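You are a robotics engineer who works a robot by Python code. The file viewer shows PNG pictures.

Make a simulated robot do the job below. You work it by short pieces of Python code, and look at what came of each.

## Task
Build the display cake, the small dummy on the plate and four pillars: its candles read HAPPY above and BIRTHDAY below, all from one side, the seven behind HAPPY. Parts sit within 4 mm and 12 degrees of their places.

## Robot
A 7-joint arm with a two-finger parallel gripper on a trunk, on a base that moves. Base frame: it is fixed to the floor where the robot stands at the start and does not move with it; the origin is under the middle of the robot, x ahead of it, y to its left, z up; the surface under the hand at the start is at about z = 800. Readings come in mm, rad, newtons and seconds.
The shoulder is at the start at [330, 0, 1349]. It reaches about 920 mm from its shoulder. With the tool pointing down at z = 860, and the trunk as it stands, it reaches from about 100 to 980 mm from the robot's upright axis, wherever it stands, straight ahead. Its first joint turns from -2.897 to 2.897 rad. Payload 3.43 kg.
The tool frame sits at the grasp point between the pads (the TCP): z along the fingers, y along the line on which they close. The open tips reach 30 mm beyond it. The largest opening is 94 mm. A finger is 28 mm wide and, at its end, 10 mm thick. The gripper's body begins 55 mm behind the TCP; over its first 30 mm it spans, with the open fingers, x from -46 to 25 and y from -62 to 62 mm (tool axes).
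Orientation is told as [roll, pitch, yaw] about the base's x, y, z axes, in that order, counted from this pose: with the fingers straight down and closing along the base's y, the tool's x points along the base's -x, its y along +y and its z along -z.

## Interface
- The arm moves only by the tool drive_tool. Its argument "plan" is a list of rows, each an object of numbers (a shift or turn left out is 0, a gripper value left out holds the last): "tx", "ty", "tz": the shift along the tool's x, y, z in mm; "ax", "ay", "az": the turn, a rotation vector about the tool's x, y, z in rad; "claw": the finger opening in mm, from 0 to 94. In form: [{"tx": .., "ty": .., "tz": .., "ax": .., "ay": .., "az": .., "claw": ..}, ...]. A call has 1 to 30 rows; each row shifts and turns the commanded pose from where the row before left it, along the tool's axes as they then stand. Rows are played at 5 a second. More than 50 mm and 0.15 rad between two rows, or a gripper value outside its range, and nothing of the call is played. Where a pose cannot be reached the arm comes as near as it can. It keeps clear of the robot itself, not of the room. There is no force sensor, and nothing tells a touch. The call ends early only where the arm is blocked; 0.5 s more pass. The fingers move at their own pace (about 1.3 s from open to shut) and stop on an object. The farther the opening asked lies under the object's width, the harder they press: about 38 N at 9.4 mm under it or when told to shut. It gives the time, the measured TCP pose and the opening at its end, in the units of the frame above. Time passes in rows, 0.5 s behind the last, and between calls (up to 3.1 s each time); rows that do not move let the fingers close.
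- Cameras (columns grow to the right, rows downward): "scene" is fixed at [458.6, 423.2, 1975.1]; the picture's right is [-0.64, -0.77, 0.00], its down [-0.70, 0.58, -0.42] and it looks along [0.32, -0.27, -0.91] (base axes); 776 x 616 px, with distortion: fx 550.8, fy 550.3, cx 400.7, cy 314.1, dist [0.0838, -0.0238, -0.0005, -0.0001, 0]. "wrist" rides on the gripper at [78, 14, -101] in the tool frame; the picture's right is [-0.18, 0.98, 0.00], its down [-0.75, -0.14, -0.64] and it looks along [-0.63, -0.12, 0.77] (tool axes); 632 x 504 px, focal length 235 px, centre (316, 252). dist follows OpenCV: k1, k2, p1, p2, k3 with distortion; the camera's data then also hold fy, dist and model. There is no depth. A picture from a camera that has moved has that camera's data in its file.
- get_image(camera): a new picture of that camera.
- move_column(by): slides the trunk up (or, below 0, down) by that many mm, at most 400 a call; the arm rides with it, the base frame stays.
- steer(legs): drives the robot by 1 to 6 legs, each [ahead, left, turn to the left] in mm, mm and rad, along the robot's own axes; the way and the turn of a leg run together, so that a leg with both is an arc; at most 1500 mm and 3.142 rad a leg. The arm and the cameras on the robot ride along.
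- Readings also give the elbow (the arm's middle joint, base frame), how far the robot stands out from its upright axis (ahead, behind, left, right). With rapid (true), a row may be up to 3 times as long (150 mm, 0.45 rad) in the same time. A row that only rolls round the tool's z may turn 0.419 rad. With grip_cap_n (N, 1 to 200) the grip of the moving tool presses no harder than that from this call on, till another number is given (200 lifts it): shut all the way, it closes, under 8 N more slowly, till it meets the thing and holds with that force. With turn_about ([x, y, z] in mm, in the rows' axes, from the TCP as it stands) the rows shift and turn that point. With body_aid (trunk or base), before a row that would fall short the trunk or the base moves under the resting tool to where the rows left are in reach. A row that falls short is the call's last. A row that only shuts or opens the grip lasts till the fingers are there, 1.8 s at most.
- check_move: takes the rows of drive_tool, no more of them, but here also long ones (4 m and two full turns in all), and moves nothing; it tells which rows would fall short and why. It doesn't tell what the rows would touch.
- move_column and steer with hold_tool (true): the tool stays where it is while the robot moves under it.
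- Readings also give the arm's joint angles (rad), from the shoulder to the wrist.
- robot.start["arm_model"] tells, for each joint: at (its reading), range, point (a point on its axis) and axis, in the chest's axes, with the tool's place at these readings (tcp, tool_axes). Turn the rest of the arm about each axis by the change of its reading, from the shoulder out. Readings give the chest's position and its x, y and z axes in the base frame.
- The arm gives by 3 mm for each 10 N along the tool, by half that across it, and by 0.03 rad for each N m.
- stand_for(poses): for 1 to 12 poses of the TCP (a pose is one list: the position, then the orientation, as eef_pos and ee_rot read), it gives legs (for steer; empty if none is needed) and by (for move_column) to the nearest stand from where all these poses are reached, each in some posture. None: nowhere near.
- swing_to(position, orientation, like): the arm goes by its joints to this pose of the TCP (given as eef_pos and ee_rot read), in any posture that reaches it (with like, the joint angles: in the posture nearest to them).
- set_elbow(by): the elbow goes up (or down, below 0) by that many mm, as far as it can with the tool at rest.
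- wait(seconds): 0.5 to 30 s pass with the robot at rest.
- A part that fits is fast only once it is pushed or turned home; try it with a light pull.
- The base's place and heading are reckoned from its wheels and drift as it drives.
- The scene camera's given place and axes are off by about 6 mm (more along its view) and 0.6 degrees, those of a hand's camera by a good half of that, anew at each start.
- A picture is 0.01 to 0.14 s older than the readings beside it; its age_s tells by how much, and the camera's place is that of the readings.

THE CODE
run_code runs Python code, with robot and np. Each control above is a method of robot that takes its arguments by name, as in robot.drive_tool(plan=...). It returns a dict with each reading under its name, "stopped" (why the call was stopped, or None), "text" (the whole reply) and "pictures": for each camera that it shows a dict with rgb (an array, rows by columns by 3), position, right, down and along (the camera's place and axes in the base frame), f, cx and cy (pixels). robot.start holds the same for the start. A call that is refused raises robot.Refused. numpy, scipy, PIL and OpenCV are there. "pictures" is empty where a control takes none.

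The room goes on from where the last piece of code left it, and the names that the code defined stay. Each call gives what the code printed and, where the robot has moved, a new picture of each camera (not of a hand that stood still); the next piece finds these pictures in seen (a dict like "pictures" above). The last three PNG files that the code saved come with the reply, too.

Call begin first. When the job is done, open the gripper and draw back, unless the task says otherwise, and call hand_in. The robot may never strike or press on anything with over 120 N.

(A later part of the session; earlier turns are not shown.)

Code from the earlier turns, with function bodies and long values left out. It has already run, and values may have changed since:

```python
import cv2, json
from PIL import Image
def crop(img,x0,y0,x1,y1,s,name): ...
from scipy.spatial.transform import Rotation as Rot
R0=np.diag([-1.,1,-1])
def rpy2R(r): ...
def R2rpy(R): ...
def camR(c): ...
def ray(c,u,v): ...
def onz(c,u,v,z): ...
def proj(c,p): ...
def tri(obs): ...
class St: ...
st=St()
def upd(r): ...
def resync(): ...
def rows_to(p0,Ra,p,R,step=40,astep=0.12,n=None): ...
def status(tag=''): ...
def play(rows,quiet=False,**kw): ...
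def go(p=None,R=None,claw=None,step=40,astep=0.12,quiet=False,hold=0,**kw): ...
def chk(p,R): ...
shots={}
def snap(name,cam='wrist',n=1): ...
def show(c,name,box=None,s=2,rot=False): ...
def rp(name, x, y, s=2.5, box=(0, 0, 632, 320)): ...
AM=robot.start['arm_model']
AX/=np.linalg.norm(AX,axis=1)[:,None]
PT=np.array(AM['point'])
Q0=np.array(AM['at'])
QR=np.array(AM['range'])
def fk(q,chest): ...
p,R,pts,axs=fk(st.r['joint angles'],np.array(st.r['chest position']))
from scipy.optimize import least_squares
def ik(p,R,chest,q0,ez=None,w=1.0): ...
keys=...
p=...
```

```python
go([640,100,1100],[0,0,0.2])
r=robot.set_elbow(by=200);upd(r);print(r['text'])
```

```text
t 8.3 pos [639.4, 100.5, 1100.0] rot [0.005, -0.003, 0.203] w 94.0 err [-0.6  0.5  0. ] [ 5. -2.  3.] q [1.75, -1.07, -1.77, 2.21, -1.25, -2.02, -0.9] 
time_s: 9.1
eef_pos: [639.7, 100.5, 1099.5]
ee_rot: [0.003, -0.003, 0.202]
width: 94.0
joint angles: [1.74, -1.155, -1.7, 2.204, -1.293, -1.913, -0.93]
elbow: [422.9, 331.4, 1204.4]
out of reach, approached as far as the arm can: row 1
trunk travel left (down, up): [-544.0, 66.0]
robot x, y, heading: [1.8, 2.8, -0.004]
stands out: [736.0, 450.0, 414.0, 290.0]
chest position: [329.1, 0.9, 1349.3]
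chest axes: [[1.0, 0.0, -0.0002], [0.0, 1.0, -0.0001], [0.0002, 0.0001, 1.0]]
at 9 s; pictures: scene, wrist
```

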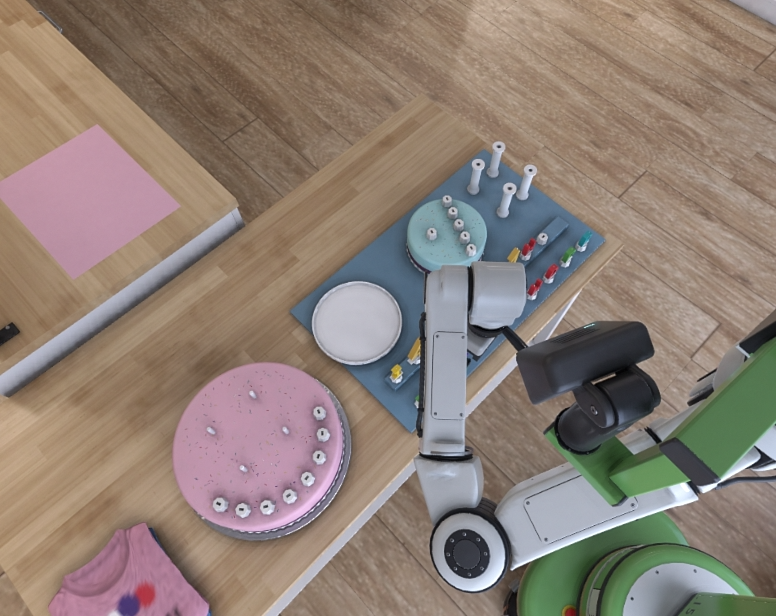

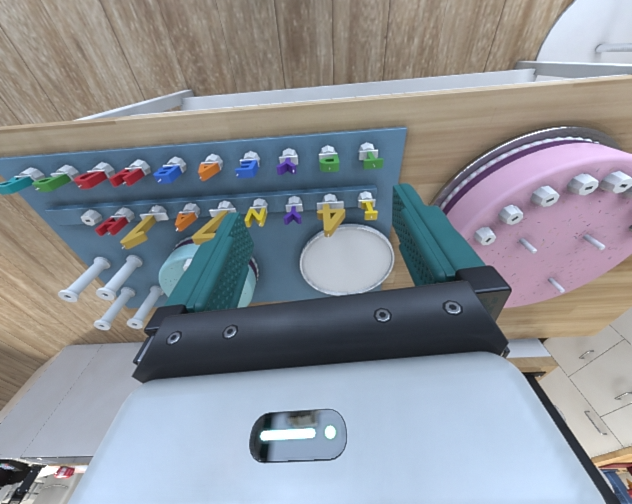

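```python
def chest(): return np.array(st.r['chest position'],float)
def swing(p,R,like=None):
    R=(np.array(R) if np.ndim(R)==2 else rpy2R(R))
    if like is None:
        like,e,el=ik(np.array(p,float),R,chest(),Q0); print('like',np.round(like,2).tolist(),e,el)
    r=robot.swing_to(position=[float(x) for x in p],orientation=[float(x) for x in R2rpy(R)],like=[float(x) for x in like]);upd(r)
    st.p=np.array(p,float);st.R=R; status(); print('elbow',r['elbow'])
    return r
swing([660,-50,1120],[0,0,0.2])
```

```text
like [1.26, 1.23, -1.51, 2.57, 1.43, -1.88, 1.07] 1.6441953907271518 [ 472.1 -321.3 1228.5]
Traceback (most recent call last):
  File "code10", line 10, in <module>
    swing([660,-50,1120],[0,0,0.2])
    ~~~~~^^^^^^^^^^^^^^^^^^^^^^^^^^
  File "code10", line 7, in swing
    r=robot.swing_to(position=[float(x) for x in p],orientation=[float(x) for x in R2rpy(R)],like=[float(x) for x in like]);upd(r)
Refused: it found no way there; nothing moved
at 9 s; pictures: scene, wrist
```

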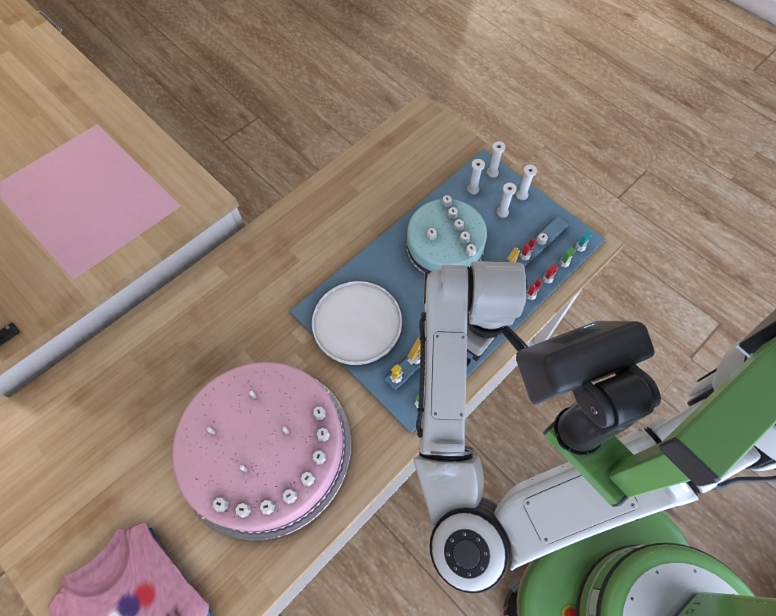

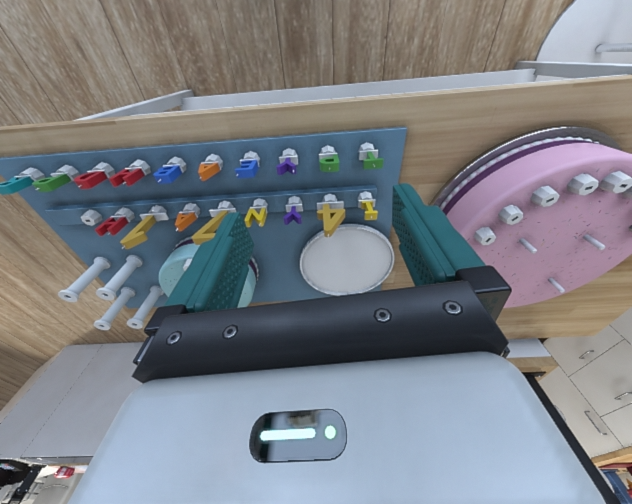

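```python
for p in ([750,0,1120],[700,-200,1130],[800,100,1130],[634,-275,1130]):
    try:
        swing(p,[0,0,0.2]); break
    except robot.Refused as e: print(p,e)
```

```text
like [0.99, 1.61, -1.68, 2.29, 1.53, -1.46, 1.1] 0.003920914551270851 [ 564.4 -287.9 1361.4]
[750, 0, 1120] it found no way there; nothing moved
like [1.48, 1.63, -1.65, 2.29, 1.56, -1.47, 0.6] 0.00388842138857245 [ 399.3 -364.8 1367.9]
[700, -200, 1130] it found no way there; nothing moved
like [0.68, 1.62, -1.65, 2.07, 1.58, -1.48, 1.19] 0.0018808276386944964 [ 640.2 -203.9 1364. ]
[800, 100, 1130] it found no way there; nothing moved
like [1.74, 1.63, -1.65, 2.32, 1.56, -1.47, 0.38] 0.004651852268903991 [ 304.8 -370.6 1368.9]
[634, -275, 1130] it found no way there; nothing moved
at 9 s; pictures: scene, wrist
```

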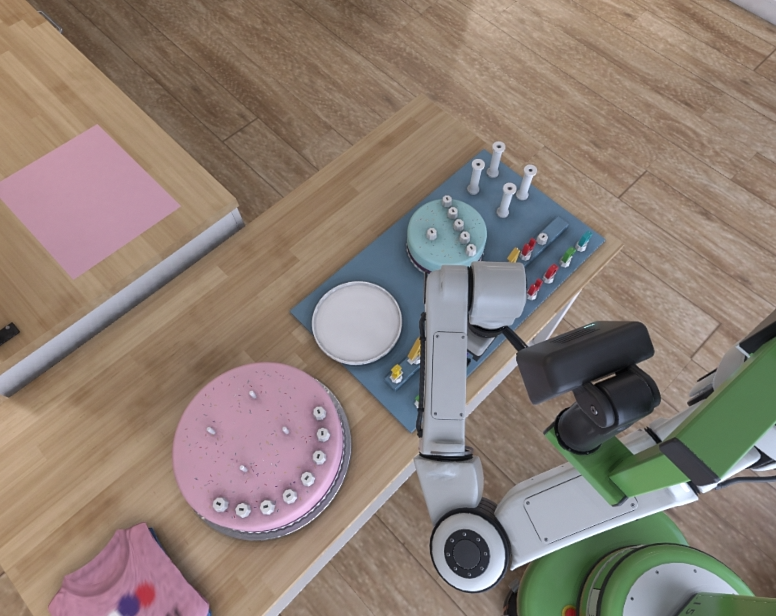

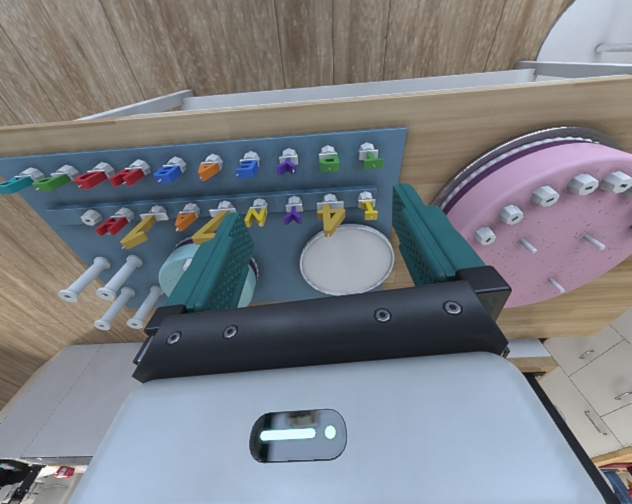

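```python
print(chk([760,50,1130],[0,-1.0,0.1]))
go([760,50,1130],[0,-1.0,0.1]);print(st.r['elbow'])
r=robot.set_elbow(by=-250);upd(r);print(r['text'])
for p,o in (([760,50,1130],[0,-1.0,0.1]),([700,-200,1130],[0,0,0.2])):
    try:
        swing(p,o)
    except robot.Refused as e: print(p,e)
```

```text
every row is in reach
 t 11.3 pos [759.6, 50.9, 1129.2] rot [0.003, -0.991, 0.098] w 94.0 err [-0.4  0.9 -0.8] [1. 9. 1.] q [1.7, -0.88, -1.65, 2.49, -0.37, -1.48, -0.78] 
[403.8, 280.7, 1114.4]
time_s: 13.0
eef_pos: [760.8, 50.7, 1128.0]
ee_rot: [-0.006, -0.997, 0.107]
width: 94.0
joint angles: [1.662, -0.201, -1.95, 2.508, -0.267, -1.559, -0.054]
elbow: [374.2, 83.4, 987.2]
out of reach, approached as far as the arm can: row 1
trunk travel left (down, up): [-544.0, 66.0]
robot x, y, heading: [1.8, 2.8, -0.004]
stands out: [798.0, 450.0, 290.0, 290.0]
chest position: [329.7, 0.9, 1347.8]
chest axes: [[1.0, 0.0001, -0.0002], [-0.0001, 1.0, 0.0001], [0.0002, -0.0001, 1.0]]
like [1.07, 1.36, -2.16, 2.55, -0.05, -1.43, 1.64] 0.009674115083324438 [ 529.  -298.9 1251.4]
 t 17.0 pos [760.5, 49.7, 1128.8] rot [0.007, -0.994, 0.094] w 94.0 err [ 0.5 -0.3 -1.2] [ 3.  6. -0.] q [1.09, 1.28, -2.13, 2.55, -0.05, -1.45, 1.55] 
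elbow [519.0, -296.6, 1225.9]
like [1.48, 1.63, -1.65, 2.29, 1.56, -1.47, 0.6] 0.003920426411786954 [ 399.3 -364.9 1367.5]
 t 20.0 pos [699.6, -200.3, 1129.8] rot [-0.001, 0.002, 0.196] w 94.0 err [-0.4 -0.3 -0.2] [-1.  2. -4.] q [1.48, 1.57, -1.64, 2.29, 1.52, -1.52, 0.61] 
elbow [396.8, -365.9, 1355.3]
at 20 s; pictures: scene, wrist
```

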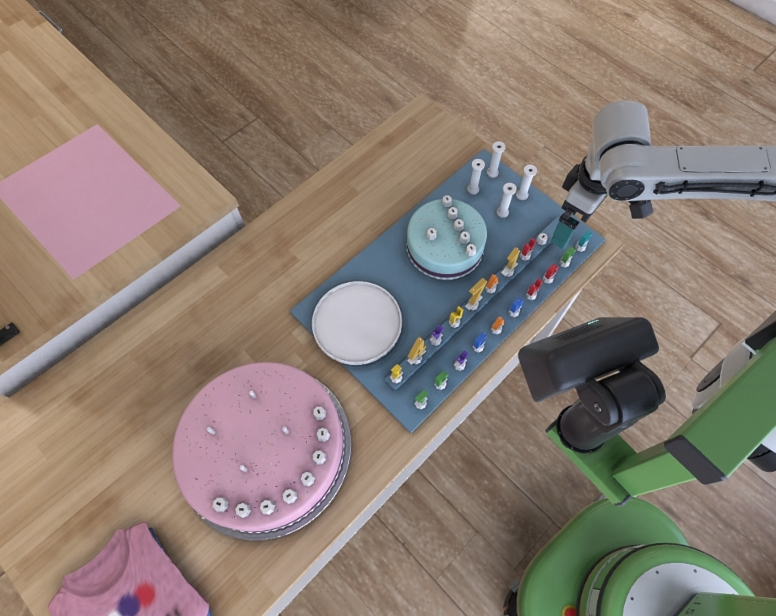

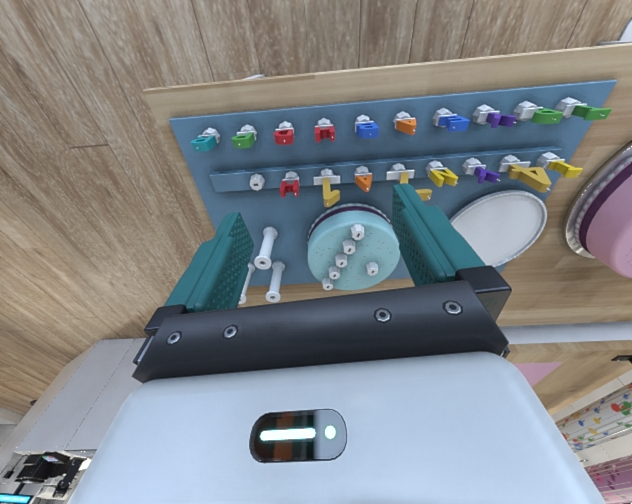

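```python
r=robot.steer(legs=[[155,25,0]]);upd(r);resync();print(r['text'])
r=robot.wait(seconds=1);upd(r);resync();print(r['text'])
```

```text
time_s: 21.9
eef_pos: [854.2, -175.8, 1128.7]
ee_rot: [-0.001, 0.002, 0.196]
width: 94.0
joint angles: [1.484, 1.571, -1.646, 2.29, 1.522, -1.518, 0.613]
elbow: [552.1, -338.7, 1355.0]
trunk travel left (down, up): [-553.0, 57.0]
robot x, y, heading: [154.3, 23.5, 0.001]
stands out: [751.0, 450.0, 311.0, 437.0]
chest position: [483.9, 25.4, 1357.1]
chest axes: [[1.0, -0.0012, 0.0], [0.0012, 1.0, 0.0], [0.0, 0.0, 1.0]]
time_s: 22.9
eef_pos: [854.1, -175.8, 1128.6]
ee_rot: [-0.001, 0.002, 0.196]
width: 94.0
joint angles: [1.484, 1.571, -1.646, 2.29, 1.52, -1.518, 0.613]
elbow: [551.9, -342.0, 1353.8]
trunk travel left (down, up): [-553.0, 57.0]
robot x, y, heading: [153.9, 23.4, 0.001]
stands out: [751.0, 450.0, 311.0, 437.0]
chest position: [483.8, 25.3, 1357.0]
chest axes: [[1.0, -0.0011, -0.0002], [0.0011, 1.0, 0.0001], [0.0002, -0.0001, 1.0]]
at 23 s; pictures: scene, wrist
```

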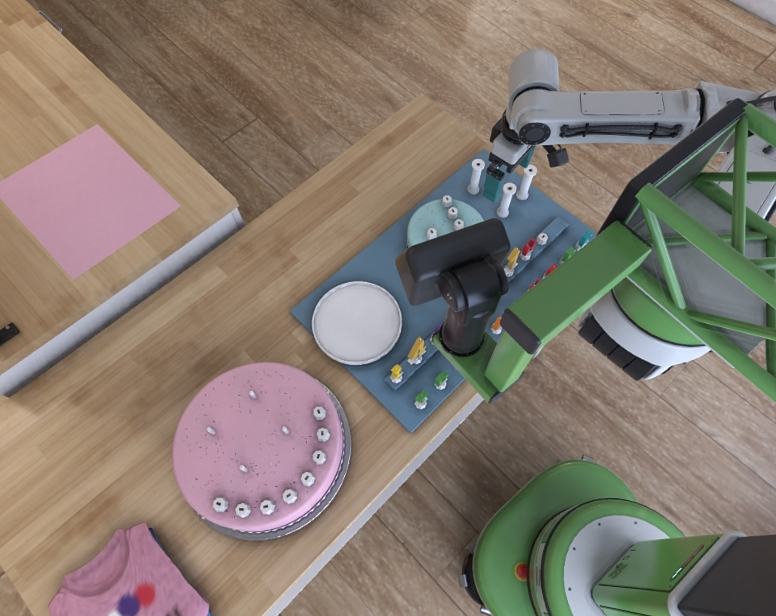

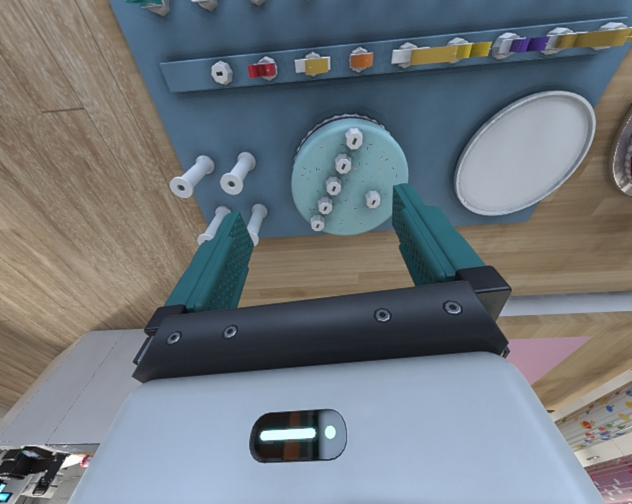

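```python
go([880,100,1100],[0,0,0.2]);print(st.r['elbow'])
go([760,490,1010],[0,0,0.2]);print(st.r['elbow'])
for i in range(4): go()
c=snap('b1',n=3); show(c,'a.png',(0,0,632,320),2.5,True)
```

```text
t 24.7 pos [880.6, 100.1, 1099.5] rot [-0.003, 0.004, 0.195] w 94.0 err [ 0.6  0.1 -0.5] [-4.  3. -5.] q [0.83, 1.48, -1.69, 2.34, 1.42, -1.56, 1.32] 
[760.6, -223.6, 1316.6]
 t 27.4 pos [760.7, 488.8, 1010.2] rot [-0.003, 0.004, 0.196] w 94.0 err [ 0.7 -1.2  0.2] [-4.  3. -4.] q [-0.26, 1.3, -1.68, 1.75, 1.29, -1.52, 1.84] 
[821.7, 153.1, 1242.4]
 t 27.7 pos [760.6, 488.8, 1010.1] rot [-0.001, 0.002, 0.196] w 94.0 err [ 0.6 -1.2  0.1] [-1.  2. -4.] q [-0.26, 1.3, -1.68, 1.75, 1.28, -1.52, 1.84] 
 t 28.0 pos [760.7, 488.7, 1010.0] rot [-0.001, 0.002, 0.196] w 94.0 err [ 0.7 -1.3  0. ] [-1.  2. -4.] q [-0.26, 1.3, -1.68, 1.76, 1.28, -1.52, 1.84] 
 t 28.3 pos [760.7, 488.6, 1010.0] rot [-0.001, 0.002, 0.196] w 94.0 err [ 0.7 -1.4  0. ] [-1.  2. -4.] q [-0.26, 1.3, -1.68, 1.76, 1.28, -1.52, 1.84] 
 t 28.6 pos [760.7, 488.6, 1010.1] rot [-0.001, 0.002, 0.196] w 94.0 err [ 0.7 -1.4  0.1] [-1.  2. -4.] q [-0.26, 1.3, -1.68, 1.76, 1.28, -1.52, 1.84]
at 29 s; pictures: scene, wrist, a.png
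```

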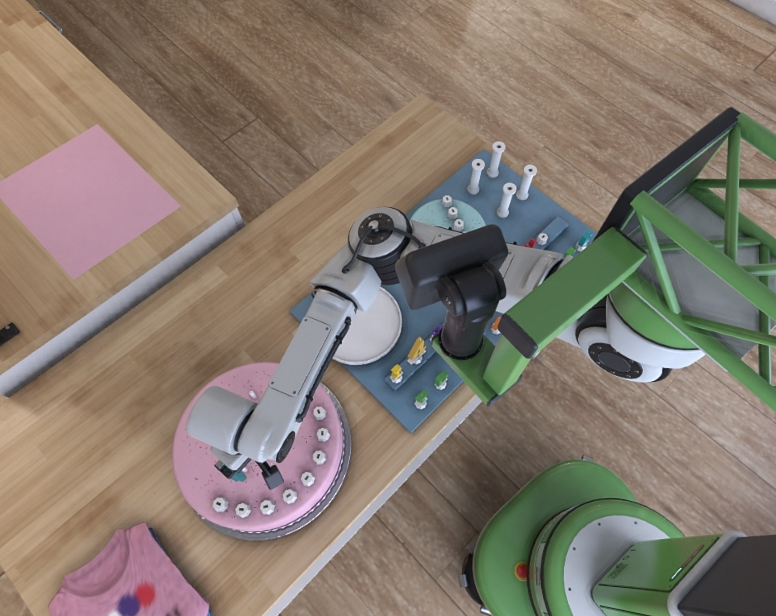

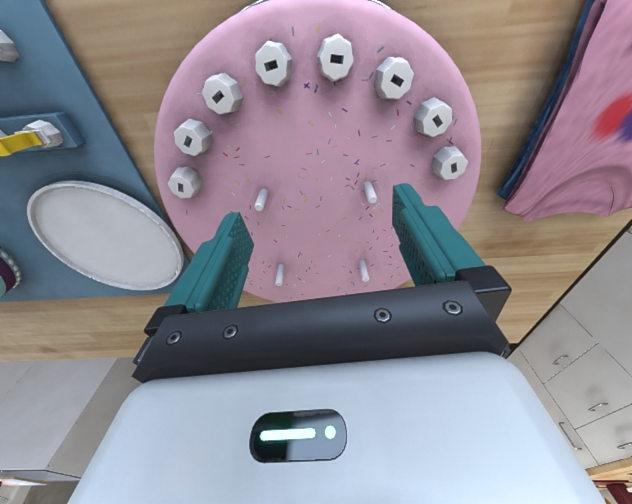

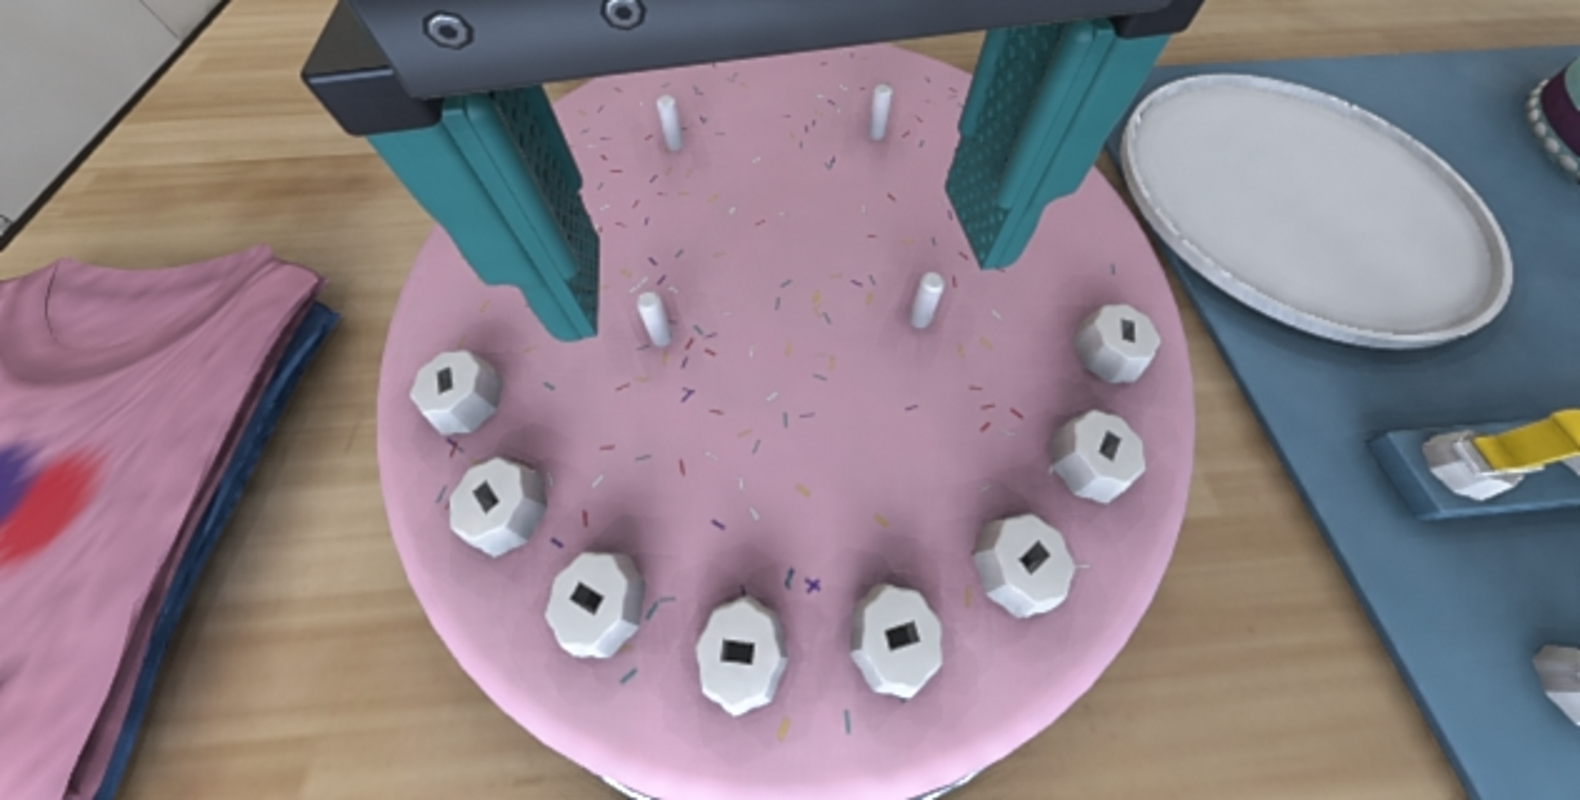

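```python
def Ryt(yaw,tilt=0,roll=0):
    # tilt<0: fingers point away from the camera side
    return Rot.from_euler('z',yaw).as_matrix()@Rot.from_euler('y',tilt).as_matrix()@Rot.from_euler('x',roll).as_matrix()@R0
views=[([770,480,1000],-0.6,0,0),([730,500,985],0.2,-0.35,0),([780,510,1060],0.2,0.25,0),([730,570,980],0.7,0,0.15),([740,480,1000],1.2,0,0),([720,520,985],1.6,-0.2,0),([760,500,1050],1.7,0.2,-0.15),([750,430,980],2.3,0,0),([770,500,1010],3.0,-0.1,0),([740,500,985],3.3,0,0.1)]
for i,(p,y,t,ro) in enumerate(views):
    R=Ryt(y,t,ro); tx=chk(p,R)
    if 'every row' not in tx: print(i,tx); continue
    go(p,R,hold=2); snap('b%d'%(i+2),n=2)
ks=[k for k in shots if k.startswith('b')]
def sheet(keys,name,cols=3,box=(0,0,632,320),s=1.0):
    x0,y0,x1,y1=box;w,h=int((x1-x0)*s),int((y1-y0)*s)
    im=Image.new('RGB',(w*cols,h*((len(keys)+cols-1)//cols)))
    for i,k in enumerate(keys):
        a=shots[k]['rgb'] if isinstance(k,str) else k
        im.paste(Image.fromarray(a[y0:y1,x0:x1]).resize((w,h),Image.BICUBIC),((i%cols)*w,(i//cols)*h))
    im.save(name)
sheet(ks,'a.png',3,s=0.8)
```

```text
t 30.5 pos [771.4, 479.8, 999.3] rot [-0.004, -0.003, -0.6] w 94.0 err [ 1.4 -0.2 -0.7] [-5. -0. -0.] q [-0.23, 1.22, -1.63, 1.75, 1.22, -1.58, 2.59] 
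 t 32.6 pos [730.9, 499.8, 986.0] rot [0.003, -0.351, 0.201] w 94.0 err [ 0.9 -0.2  1. ] [ 3. -0.  2.] q [-0.35, 1.32, -1.9, 1.87, 0.93, -1.52, 2.14] 
 t 34.1 pos [781.1, 511.8, 1060.7] rot [-0.002, 0.255, 0.2] w 94.0 err [1.1 1.8 0.7] [-3.  5.  0.] q [-0.33, 1.38, -1.54, 1.5, 1.63, -1.58, 1.62] 
 t 36.0 pos [730.6, 569.9, 981.0] rot [0.151, 0.001, 0.7] w 94.0 err [ 0.6 -0.1  1. ] [ 0.  1. -0.] q [-0.44, 1.27, -1.67, 1.52, 1.32, -1.31, 1.28] 
 t 37.5 pos [740.9, 481.0, 1000.4] rot [0.0, 0.002, 1.199] w 94.0 err [0.9 1.  0.4] [-2.  1. -1.] q [-0.26, 1.36, -1.79, 1.82, 1.32, -1.42, 0.92] 
 t 38.8 pos [721.4, 520.8, 986.4] rot [-0.003, -0.197, 1.597] w 94.0 err [1.4 0.8 1.4] [-3. -3. -4.] q [-0.28, 1.33, -1.84, 1.83, 1.15, -1.22, 0.6] 
 t 40.1 pos [760.9, 500.7, 1050.8] rot [-0.146, 0.2, 1.701] w 94.0 err [0.9 0.7 0.8] [-1.  4.  0.] q [-0.43, 1.53, -1.82, 1.68, 1.45, -1.57, 0.41] 
 t 41.8 pos [753.1, 432.0, 980.4] rot [0.0, -0.003, 2.298] w 94.0 err [3.1 2.  0.4] [ 2.  2. -2.] q [-0.15, 1.44, -1.93, 1.95, 1.31, -1.28, -0.14] 
 t 43.8 pos [770.9, 500.5, 1009.6] rot [-0.001, -0.101, 3.0] w 94.0 err [ 0.9  0.5 -0.4] [ 1.  1. -0.] q [-0.3, 1.48, -1.83, 1.67, 1.54, -1.27, -1.04] 
 t 45.1 pos [740.2, 500.7, 984.9] rot [0.103, 0.003, -2.988] w 94.0 err [ 0.2  0.7 -0.1] [-2. -3. -5.] q [-0.41, 1.49, -1.92, 1.67, 1.48, -1.33, -1.2]
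at 45 s; pictures: scene, wrist, a.png
```

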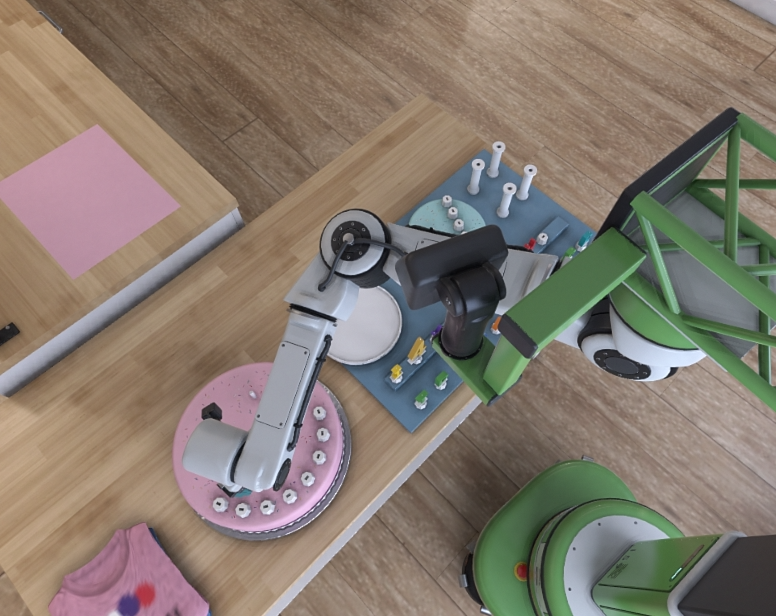

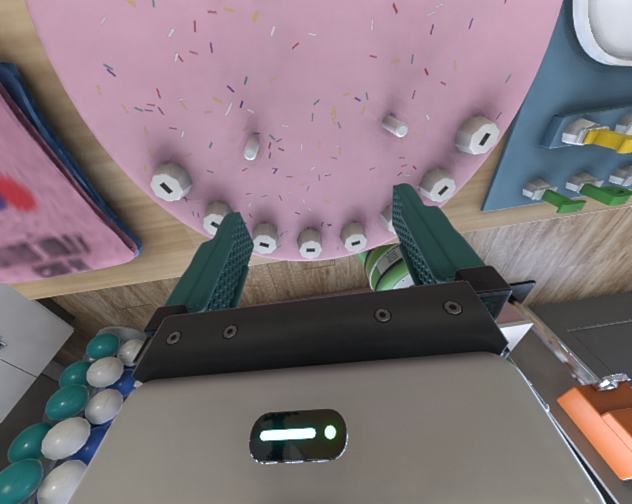

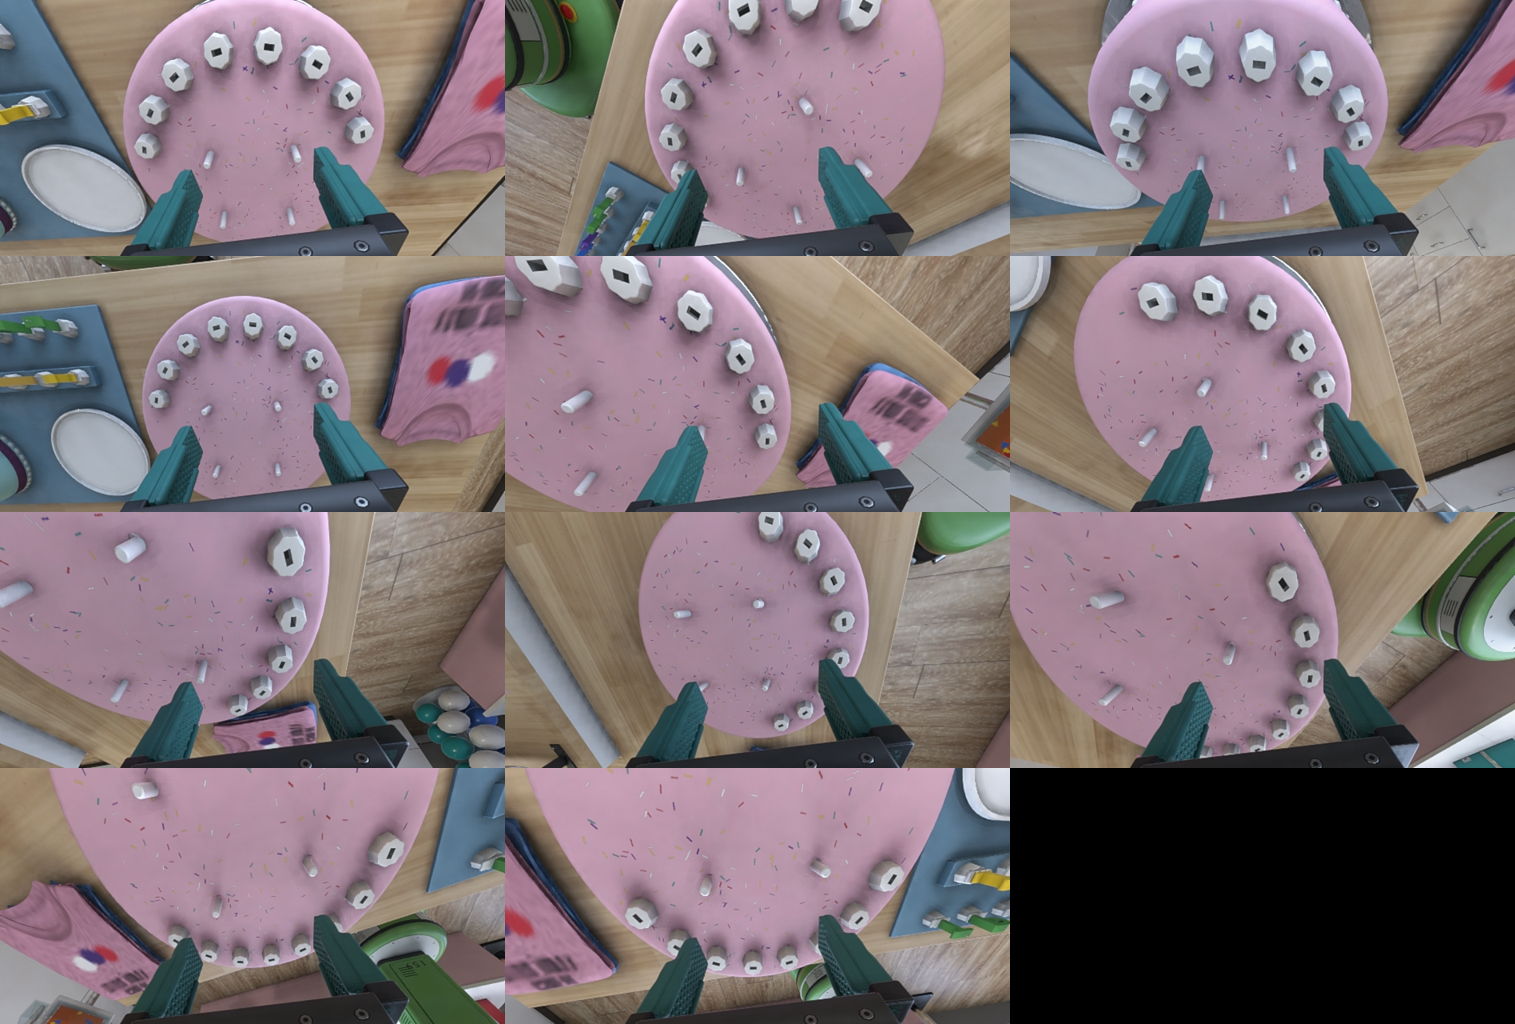

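```python
# nominal hand-eye from the given camera data
hs=[];Rs=[]
for k in shots:
    c=shots[k]; hs.append(c['tR'].T@(c['position']-c['tp'])); Rs.append(c['tR'].T@camR(c))
print(np.mean(hs,0),np.std(hs,0)); HR0=Rot.from_matrix(np.array(Rs)).mean().as_matrix(); Hp0=np.mean(hs,0)
print(np.round(HR0.T,4).tolist(), np.std(Rs,0).max())
HE=dict(p=Hp0.copy(),R=HR0.copy(),f=234.8,cx=316.,cy=252.)
def mkcam(tp,tR,he=None,rgb=None):
    he=he or HE; Rc=tR@he['R']
    return dict(position=tp+tR@he['p'],right=Rc[:,0],down=Rc[:,1],along=Rc[:,2],f=he['f'],cx=he['cx'],cy=he['cy'],rgb=rgb,tp=tp,tR=tR)
def C(k):
    c=shots[k] if isinstance(k,str) else k
    return mkcam(c.get('ap',c['tp']),c.get('aR',c['tR']),rgb=c['rgb'])
def rect(c,ctr,half=15,res=0.2,ex=np.array([1.,0,0]),ey=np.array([0,1.,0]),half2=None):
    g=np.arange(-half,half+1e-6,res); g2=g if half2 is None else np.arange(-half2,half2+1e-6,res)
    X,Y=np.meshgrid(g,g2)
    Pp=np.array(ctr)[None]+X.reshape(-1,1)*ex+Y.reshape(-1,1)*ey
    uv=proj(c,Pp).astype(np.float32)
    return cv2.remap(c['rgb'],uv[:,0].reshape(X.shape),uv[:,1].reshape(X.shape),cv2.INTER_CUBIC),X,Y
def findslot(c,p,search=7,dbg=None):
    uv=proj(c,p)
    if not(8<uv[0]<624 and 8<uv[1]<290): return None
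    im,X,Y=rect(c,p,16,0.2); g=im.astype(float).mean(2); sat=im.max(2).astype(float)-im.min(2)
    near=(X**2+Y**2<(search+4)**2)
    white=np.percentile(g[near],80)
    m=((g<0.62*white)&(sat<30)).astype(np.uint8)
    n,lab,stt,cen=cv2.connectedComponentsWithStats(m)
    best=None
    for i in range(1,n):
        a=stt[i,4]*0.04; x=np.interp(cen[i,0],np.arange(X.shape[1]),X[0]); y=np.interp(cen[i,1],np.arange(X.shape[0]),Y[:,0])
        if 15<a<70 and np.hypot(x,y)<search:
            mk=(lab==i).astype(np.uint8)
            d1=cv2.dilate(mk,np.ones((9,9),np.uint8));d2=cv2.dilate(mk,np.ones((19,19),np.uint8))
            ring=(d2-d1)>0
            if sat[ring].mean()>22 or np.percentile(g[ring],10)<0.7*white: continue
            wv=np.median(g[ring]); dv=np.percentile(g[mk>0],60)
            w=np.clip((wv*0.95-g)/(wv*0.95-max(dv,0.4*wv)),0,1)*d1
            x=(w*X).sum()/w.sum();y=(w*Y).sum()/w.sum()
            cov=np.cov(np.stack([X.ravel(),Y.ravel()]),aweights=w.ravel()+1e-12)
            ev,V=np.linalg.eigh(cov); ang=np.arctan2(V[1,1],V[0,1])%np.pi
            q=np.array(p)+[x,y,0]
            best=dict(p=q,uv=proj(c,q),ang=ang,L=np.sqrt(12*ev[1]),W=np.sqrt(12*ev[0]),area=w.sum()*0.04)
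    if dbg is not None: dbg.append(im)
    return best
uv0=[(454,166),(437,121),(397,80),(336,59),(271,65),(218,97),(187,141),(180,187)]
BS=np.array([onz(C('b1'),u,v,910) for u,v in uv0]);print(BS)
obs=[]
for k in ks:
    row=[]
    for j,p in enumerate(BS):
        f=findslot(C(k),p,8)
        if f: obs.append((k,j,f['uv'])); row.append('%d:%s'%(j,(f['p']-p)[:2]))
    print(k,' '.join(row))
```

```text
[  78.2   14.6 -100.2] [1.  1.  0.9]
[[-0.1838, 0.983, -0.0], [-0.7536, -0.1409, -0.642], [-0.6311, -0.118, 0.7667]] 0.001199246636313688
[[751.8 605.8 910. ]
 [718.1 579.8 910. ]
 [693.4 543.6 910. ]
 [682.7 500.8 910. ]
 [686.2 457.6 910. ]
 [704.6 417.5 910. ]
 [734.5 385.2 910. ]
 [773.6 365.7 910. ]]
b1 0:[1.2 0.1] 1:[-0.2  0. ] 2:[ 0.1 -0.1] 3:[-0.2  0.2] 4:[ 0.1 -0.3] 5:[-0.3 -0.2] 6:[0.2 0.4] 7:[0.2 0.1]
b2 3:[ 1.1 -1.3] 4:[ 1.2 -1.5] 5:[ 0.6 -1.3]
b3 0:[4.3 1. ] 1:[2.4 0.8] 2:[2.4 0.2] 3:[2.  0.3] 4:[ 2.1 -0.8] 5:[ 1.9 -1.3] 6:[ 2.7 -1.1] 7:[ 3.3 -1.7]
b4 0:[1.3 0.4] 1:[0.2 0.6] 2:[0.6 0.7] 3:[0.3 1.5] 4:[0.4 1.2] 5:[-0.2  1.4] 6:[-0.   2.2] 7:[-0.3  2.1]
b5 0:[2.  1.7] 1:[0.4 1.6] 2:[0.5 1.4] 3:[0.2 1.6] 4:[0.4 1. ]
b6 0:[1.  2.3] 1:[-0.4  2.3] 3:[-0.5  3. ] 4:[-0.5  2.7] 5:[-1.1  2.9] 6:[-0.7  3.5] 7:[-0.7  3.2]
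b7 0:[0.7 3.5] 1:[-0.9  3.4] 2:[-0.8  3.1] 3:[-1.1  3.4] 4:[-1.   2.8]
b8 0:[-0.2 -0.3] 1:[-1.4 -0.1] 3:[-1.3  0.6] 4:[-1.2  0.5] 5:[-1.7  1. ] 6:[-1.6  1.9]
b9 3:[-1.2  4.2] 4:[-1.2  3.8] 5:[-1.7  3.8] 6:[-1.3  4.4] 7:[-1.3  4.1]
b10 1:[-3.6  0.9] 2:[-3.2  0.7] 3:[-3.5  1.3] 4:[-3.4  1. ] 6:[-3.7  2. ] 7:[-4.   1.7]
b11 0:[-2.6 -0.8] 2:[-3.6 -0.7] 3:[-3.8 -0.1] 4:[-3.8 -0.5] 6:[-4.1  0.2] 7:[-4.2  0. ]
at 45 s; pictures: none, as the robot has not moved
```

```python
shots['b1']['cp']=np.array([760,490,1010.]);shots['b1']['cR']=rpy2R([0,0,0.2])
for i,(p,y,t,ro) in enumerate(views): shots['b%d'%(i+2)]['cp']=np.array(p,float);shots['b%d'%(i+2)]['cR']=Ryt(y,t,ro)
HR0=np.linalg.svd(HR0)[0]@np.linalg.svd(HR0)[2]
Hp0=np.array([78.2,14.4,-100.6])
def fuse(c):
    Rc=Rot.from_matrix(camR(c)@HR0.T); Ra=Rot.from_matrix(np.array([Rc.as_matrix(),c['tR']])).mean().as_matrix()
    c['cam_tp']=c['position']-Rc.as_matrix()@Hp0; c['cam_tR']=Rc.as_matrix()
    c['ap']=(c['tp']+c['cam_tp'])/2; c['aR']=Ra
def snap(name,cam='wrist',n=1):
    rs=[robot.get_image(camera=cam) for _ in range(n)]
    c=dict(rs[-1]['pictures'][cam]); c['rgb']=np.mean([x['pictures'][cam]['rgb'] for x in rs],0).round().astype(np.uint8)
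    c['tp']=st.mp.copy(); c['tR']=st.mR.copy(); c['q']=st.r['joint angles']; c['w']=st.r['width']; c['cp']=st.p.copy(); c['cR']=st.R.copy(); c['chest']=chest()
    if cam=='wrist': fuse(c)
    shots[name]=c; return c
for k in ks: fuse(shots[k])
def BA(obs,pts0,keys,sp=0.5,sr=0.0015,free_he=True,freef=True,spx=0.25,he0=None):
    he0=he0 or dict(p=Hp0,R=HR0,f=234.8,cx=316.,cy=252.)
    npt=len(pts0);ki={k:i for i,k in enumerate(keys)}
    def unpack(x):
        he=dict(p=he0['p']+x[:3],R=he0['R']@Rot.from_rotvec(x[3:6]/1000).as_matrix(),f=he0['f']+x[6],cx=he0['cx']+x[7],cy=he0['cy']+x[8])
        pts=pts0+x[9:9+3*npt].reshape(-1,3); d=x[9+3*npt:].reshape(-1,6)
        cams=[mkcam(shots[k]['ap']+d[i,:3],Rot.from_rotvec(d[i,3:]/1000).as_matrix()@shots[k]['aR'],he) for i,k in enumerate(keys)]
        return he,pts,d,cams
    by={k:([j for kk,j,uv in obs if kk==k],np.array([uv for kk,j,uv in obs if kk==k])) for k in keys}
    def f(x,raw=False):
        he,pts,d,cams=unpack(x)
        r=np.concatenate([(proj(cams[ki[k]],pts[by[k][0]]).reshape(-1,2)-by[k][1]).ravel() for k in keys if len(by[k][0])])
        if raw: return r
        pr=np.array([3,3,3,6,6,6,2 if freef else .001,0.7,0.7]) if free_he else np.full(9,0.001)
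        return np.concatenate([r/spx,x[:9]/pr,(d[:,:3]/sp).ravel(),(d[:,3:]/(sr*1000)).ravel(),x[9:9+3*npt]/50])
    s=least_squares(f,np.zeros(9+3*npt+6*len(keys)),loss='soft_l1',f_scale=2)
    he,pts,d,cams=unpack(s.x); cov=np.linalg.inv(s.jac.T@s.jac)
    print('rms px',round(float(np.sqrt(np.mean(f(s.x,True)**2))),3),'he',np.round(s.x[:9],2).tolist(),'sd',np.round(np.sqrt(np.diag(cov))[:12],2).tolist())
    return he,pts,d,cams
he,pts,d,cams=BA(obs,BS,ks)
print(pts)
for k,c,dd in zip(ks,cams,d):
    s=shots[k];print(k,'d',dd,'| true-cmd',c['tp']-s['cp'],1000*Rot.from_matrix(c['tR']@s['cR'].T).as_rotvec(),'| eef-cmd',s['tp']-s['cp'],'cam-cmd',s['cam_tp']-s['cp'],1000*Rot.from_matrix(s['cam_tR']@s['tR'].T).as_rotvec())
```

```text
rms px 0.044 he [1.7, -0.39, -0.05, -0.27, 1.22, -0.05, -0.2, -0.36, -0.26] sd [0.59, 0.49, 1.1, 2.4, 2.51, 2.54, 0.72, 0.36, 0.54, 0.4, 0.51, 1.11]
[[751.4 604.2 913. ]
 [716.8 578.5 912.9]
 [692.7 542.7 913. ]
 [681.9 500.9 913. ]
 [685.6 457.9 913. ]
 [703.4 418.6 913.1]
 [733.2 387.5 913.1]
 [771.6 368.1 913.2]]
b1 d [ 0.4 -0.2 -0.6 -0.3 -0.4 -0.8] | true-cmd [ 1.5 -0.9 -0.8] [-0.9  1.7 -4.8] | eef-cmd [ 0.7 -1.4  0.1] cam-cmd [ 1.7  0.1 -0.5] [ 1.5  0.7 -0. ]
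b2 d [-0.7  0.4  0.2  0.2  0.6 -0.2] | true-cmd [ 0.7  0.1 -0.4] [-4.6  0.7 -0.3] | eef-cmd [ 1.4 -0.2 -0.7] cam-cmd [ 1.6 -0.3 -0.4] [ 0.4  0.6 -0.3]
b3 d [ 0.5  0.  -0.1  0.1 -0.2  0.5] | true-cmd [1.5 0.6 0.1] [3.3 0.4 2.9] | eef-cmd [ 0.9 -0.2  1. ] cam-cmd [ 1.1  1.4 -0.6] [0.5 1.9 0.7]
b4 d [-0.1 -0.1  0.   0.   0.2  0.1] | true-cmd [0.8 0.7 0.1] [-2.6  4.5  1.4] | eef-cmd [1.1 1.8 0.7] cam-cmd [ 0.9 -0.2 -0.5] [ 0.6 -0.4  1.7]
b5 d [-0.3 -0.  -0.4 -0.1  0.2 -0.1] | true-cmd [ 0.7 -0.6  0.3] [-0.3  0.8  0. ] | eef-cmd [ 0.6 -0.1  1. ] cam-cmd [ 1.4 -1.1  0.4] [-0.6 -1.7  0.3]
b6 d [ 0.4  0.3  0.1  0.4 -0.2  0.2] | true-cmd [0.9 0.8 0. ] [-1.   0.5  0.3] | eef-cmd [0.9 1.  0.4] cam-cmd [ 0.2  0.  -0.5] [0.9 0.1 2.2]
b7 d [ 0.3 -0.5 -0.2 -0.2 -0.3 -0. ] | true-cmd [1.1 0.7 0.9] [-2.8 -2.1 -4.2] | eef-cmd [1.4 0.8 1.4] cam-cmd [0.2 1.7 0.8] [ 0.6  2.4 -1.1]
b8 d [-0.   0.8  0.3  0.7  0.2 -0.4] | true-cmd [0.8 1.9 0.5] [-0.3  3.3 -0.3] | eef-cmd [0.9 0.7 0.8] cam-cmd [ 0.8  1.6 -0.4] [-1.1 -1.4 -0.2]
b9 d [-1.2 -0.4  0.1 -0.2  0.5  0.6] | true-cmd [ 0.8  1.4 -0.2] [ 2.3  2.4 -2.1] | eef-cmd [3.1 2.  0.4] cam-cmd [ 1.   1.5 -1.1] [ 0.5 -0.3 -1.3]
b10 d [ 0.1 -0.1  0.3 -0.3 -0.  -0.1] | true-cmd [ 0.1  0.  -0.4] [0.  1.6 0.3] | eef-cmd [ 0.9  0.5 -0.4] cam-cmd [-0.8 -0.2 -0.9] [-1.6  1.5  1. ]
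b11 d [ 0.3 -0.   0.2  0.4 -0.3  0.5] | true-cmd [ 0.2  0.5 -0.1] [-1.2 -2.7 -4.8] | eef-cmd [ 0.2  0.7 -0.1] cam-cmd [-0.3  0.3 -0.3] [ 1.9  2.1 -0.9]
at 45 s; pictures: none, as the robot has not moved
```

```python
HE=he; BS=pts.copy()
for k,c in zip(ks,cams): shots[k]['ap0']=shots[k]['ap'];shots[k]['aR0']=shots[k]['aR'];shots[k]['ap']=c['tp'];shots[k]['aR']=c['tR']
A=np.c_[2*BS[:,:2],np.ones(8)];sol=np.linalg.lstsq(A,(BS[:,:2]**2).sum(1),rcond=None)[0];BC=sol[:2];BR=np.sqrt(sol[2]+BC@BC);print(BC,BR,np.linalg.norm(BS[:,:2]-BC,axis=1))
BA_=np.arctan2(BS[:,1]-BC[1],BS[:,0]-BC[0])%(2*np.pi);print(np.degrees(BA_),np.degrees(BA_).mean())
for j in range(8):
    fs=[findslot(C(k),BS[j],3) for k in ks];fs=[f for f in fs if f]
    print(j,np.round(np.degrees([f['ang'] for f in fs])),round((np.degrees(BA_[j])+90)%180,1),'L',np.round(np.median([f['L'] for f in fs]),2),'W',np.round(np.median([f['W'] for f in fs]),2))
ims=[rect(C(k),BS[j],16,0.08)[0] for k,j in (('b5',3),('b7',4),('b9',7),('b3',3))]
Image.fromarray(np.hstack(ims)).save('a.png')
go([740,500,1020],Ryt(1.66),claw=0,hold=4)
c=snap('closed',n=3);show(c,'b.png',(200,120,460,330),5)
```

```text
[809.3 490.2] 127.8475840120139 [127.8 127.9 127.8 127.8 127.8 127.9 127.9 127.8]
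[116.9 136.3 155.8 175.2 194.6 214.1 233.5 252.8] 184.90366197313708
0 [26. 29. 28. 29. 30. 29. 29. 27.] 26.9 L 8.18 W 4.3
1 [47. 47. 46. 47. 47. 47. 47. 43.] 46.3 L 8.23 W 4.33
2 [66. 66. 67. 65. 67. 66. 67. 65.] 65.8 L 8.3 W 4.34
3 [86. 85. 84. 85. 87. 85. 85. 87. 84. 87. 84.] 85.2 L 8.32 W 4.35
4 [104. 104. 104. 105. 104. 104. 105. 105. 105. 105. 105.] 104.6 L 8.31 W 4.34
5 [124. 124. 124. 123. 123. 124. 123.] 124.1 L 8.21 W 4.33
6 [143. 142. 142. 143. 144. 143. 143. 144.] 143.5 L 8.24 W 4.32
7 [162. 162. 161. 162. 162. 163. 163. 162.] 162.8 L 8.24 W 4.33
 t 48.8 pos [741.8, 500.9, 1021.2] rot [0.0, -0.006, 1.66] w 0.0 err [1.8 0.9 1.2] [ 6.  1. -0.] q [-0.32, 1.48, -1.82, 1.78, 1.42, -1.34, 0.46]
at 49 s; pictures: scene, wrist, a.png, b.png
```

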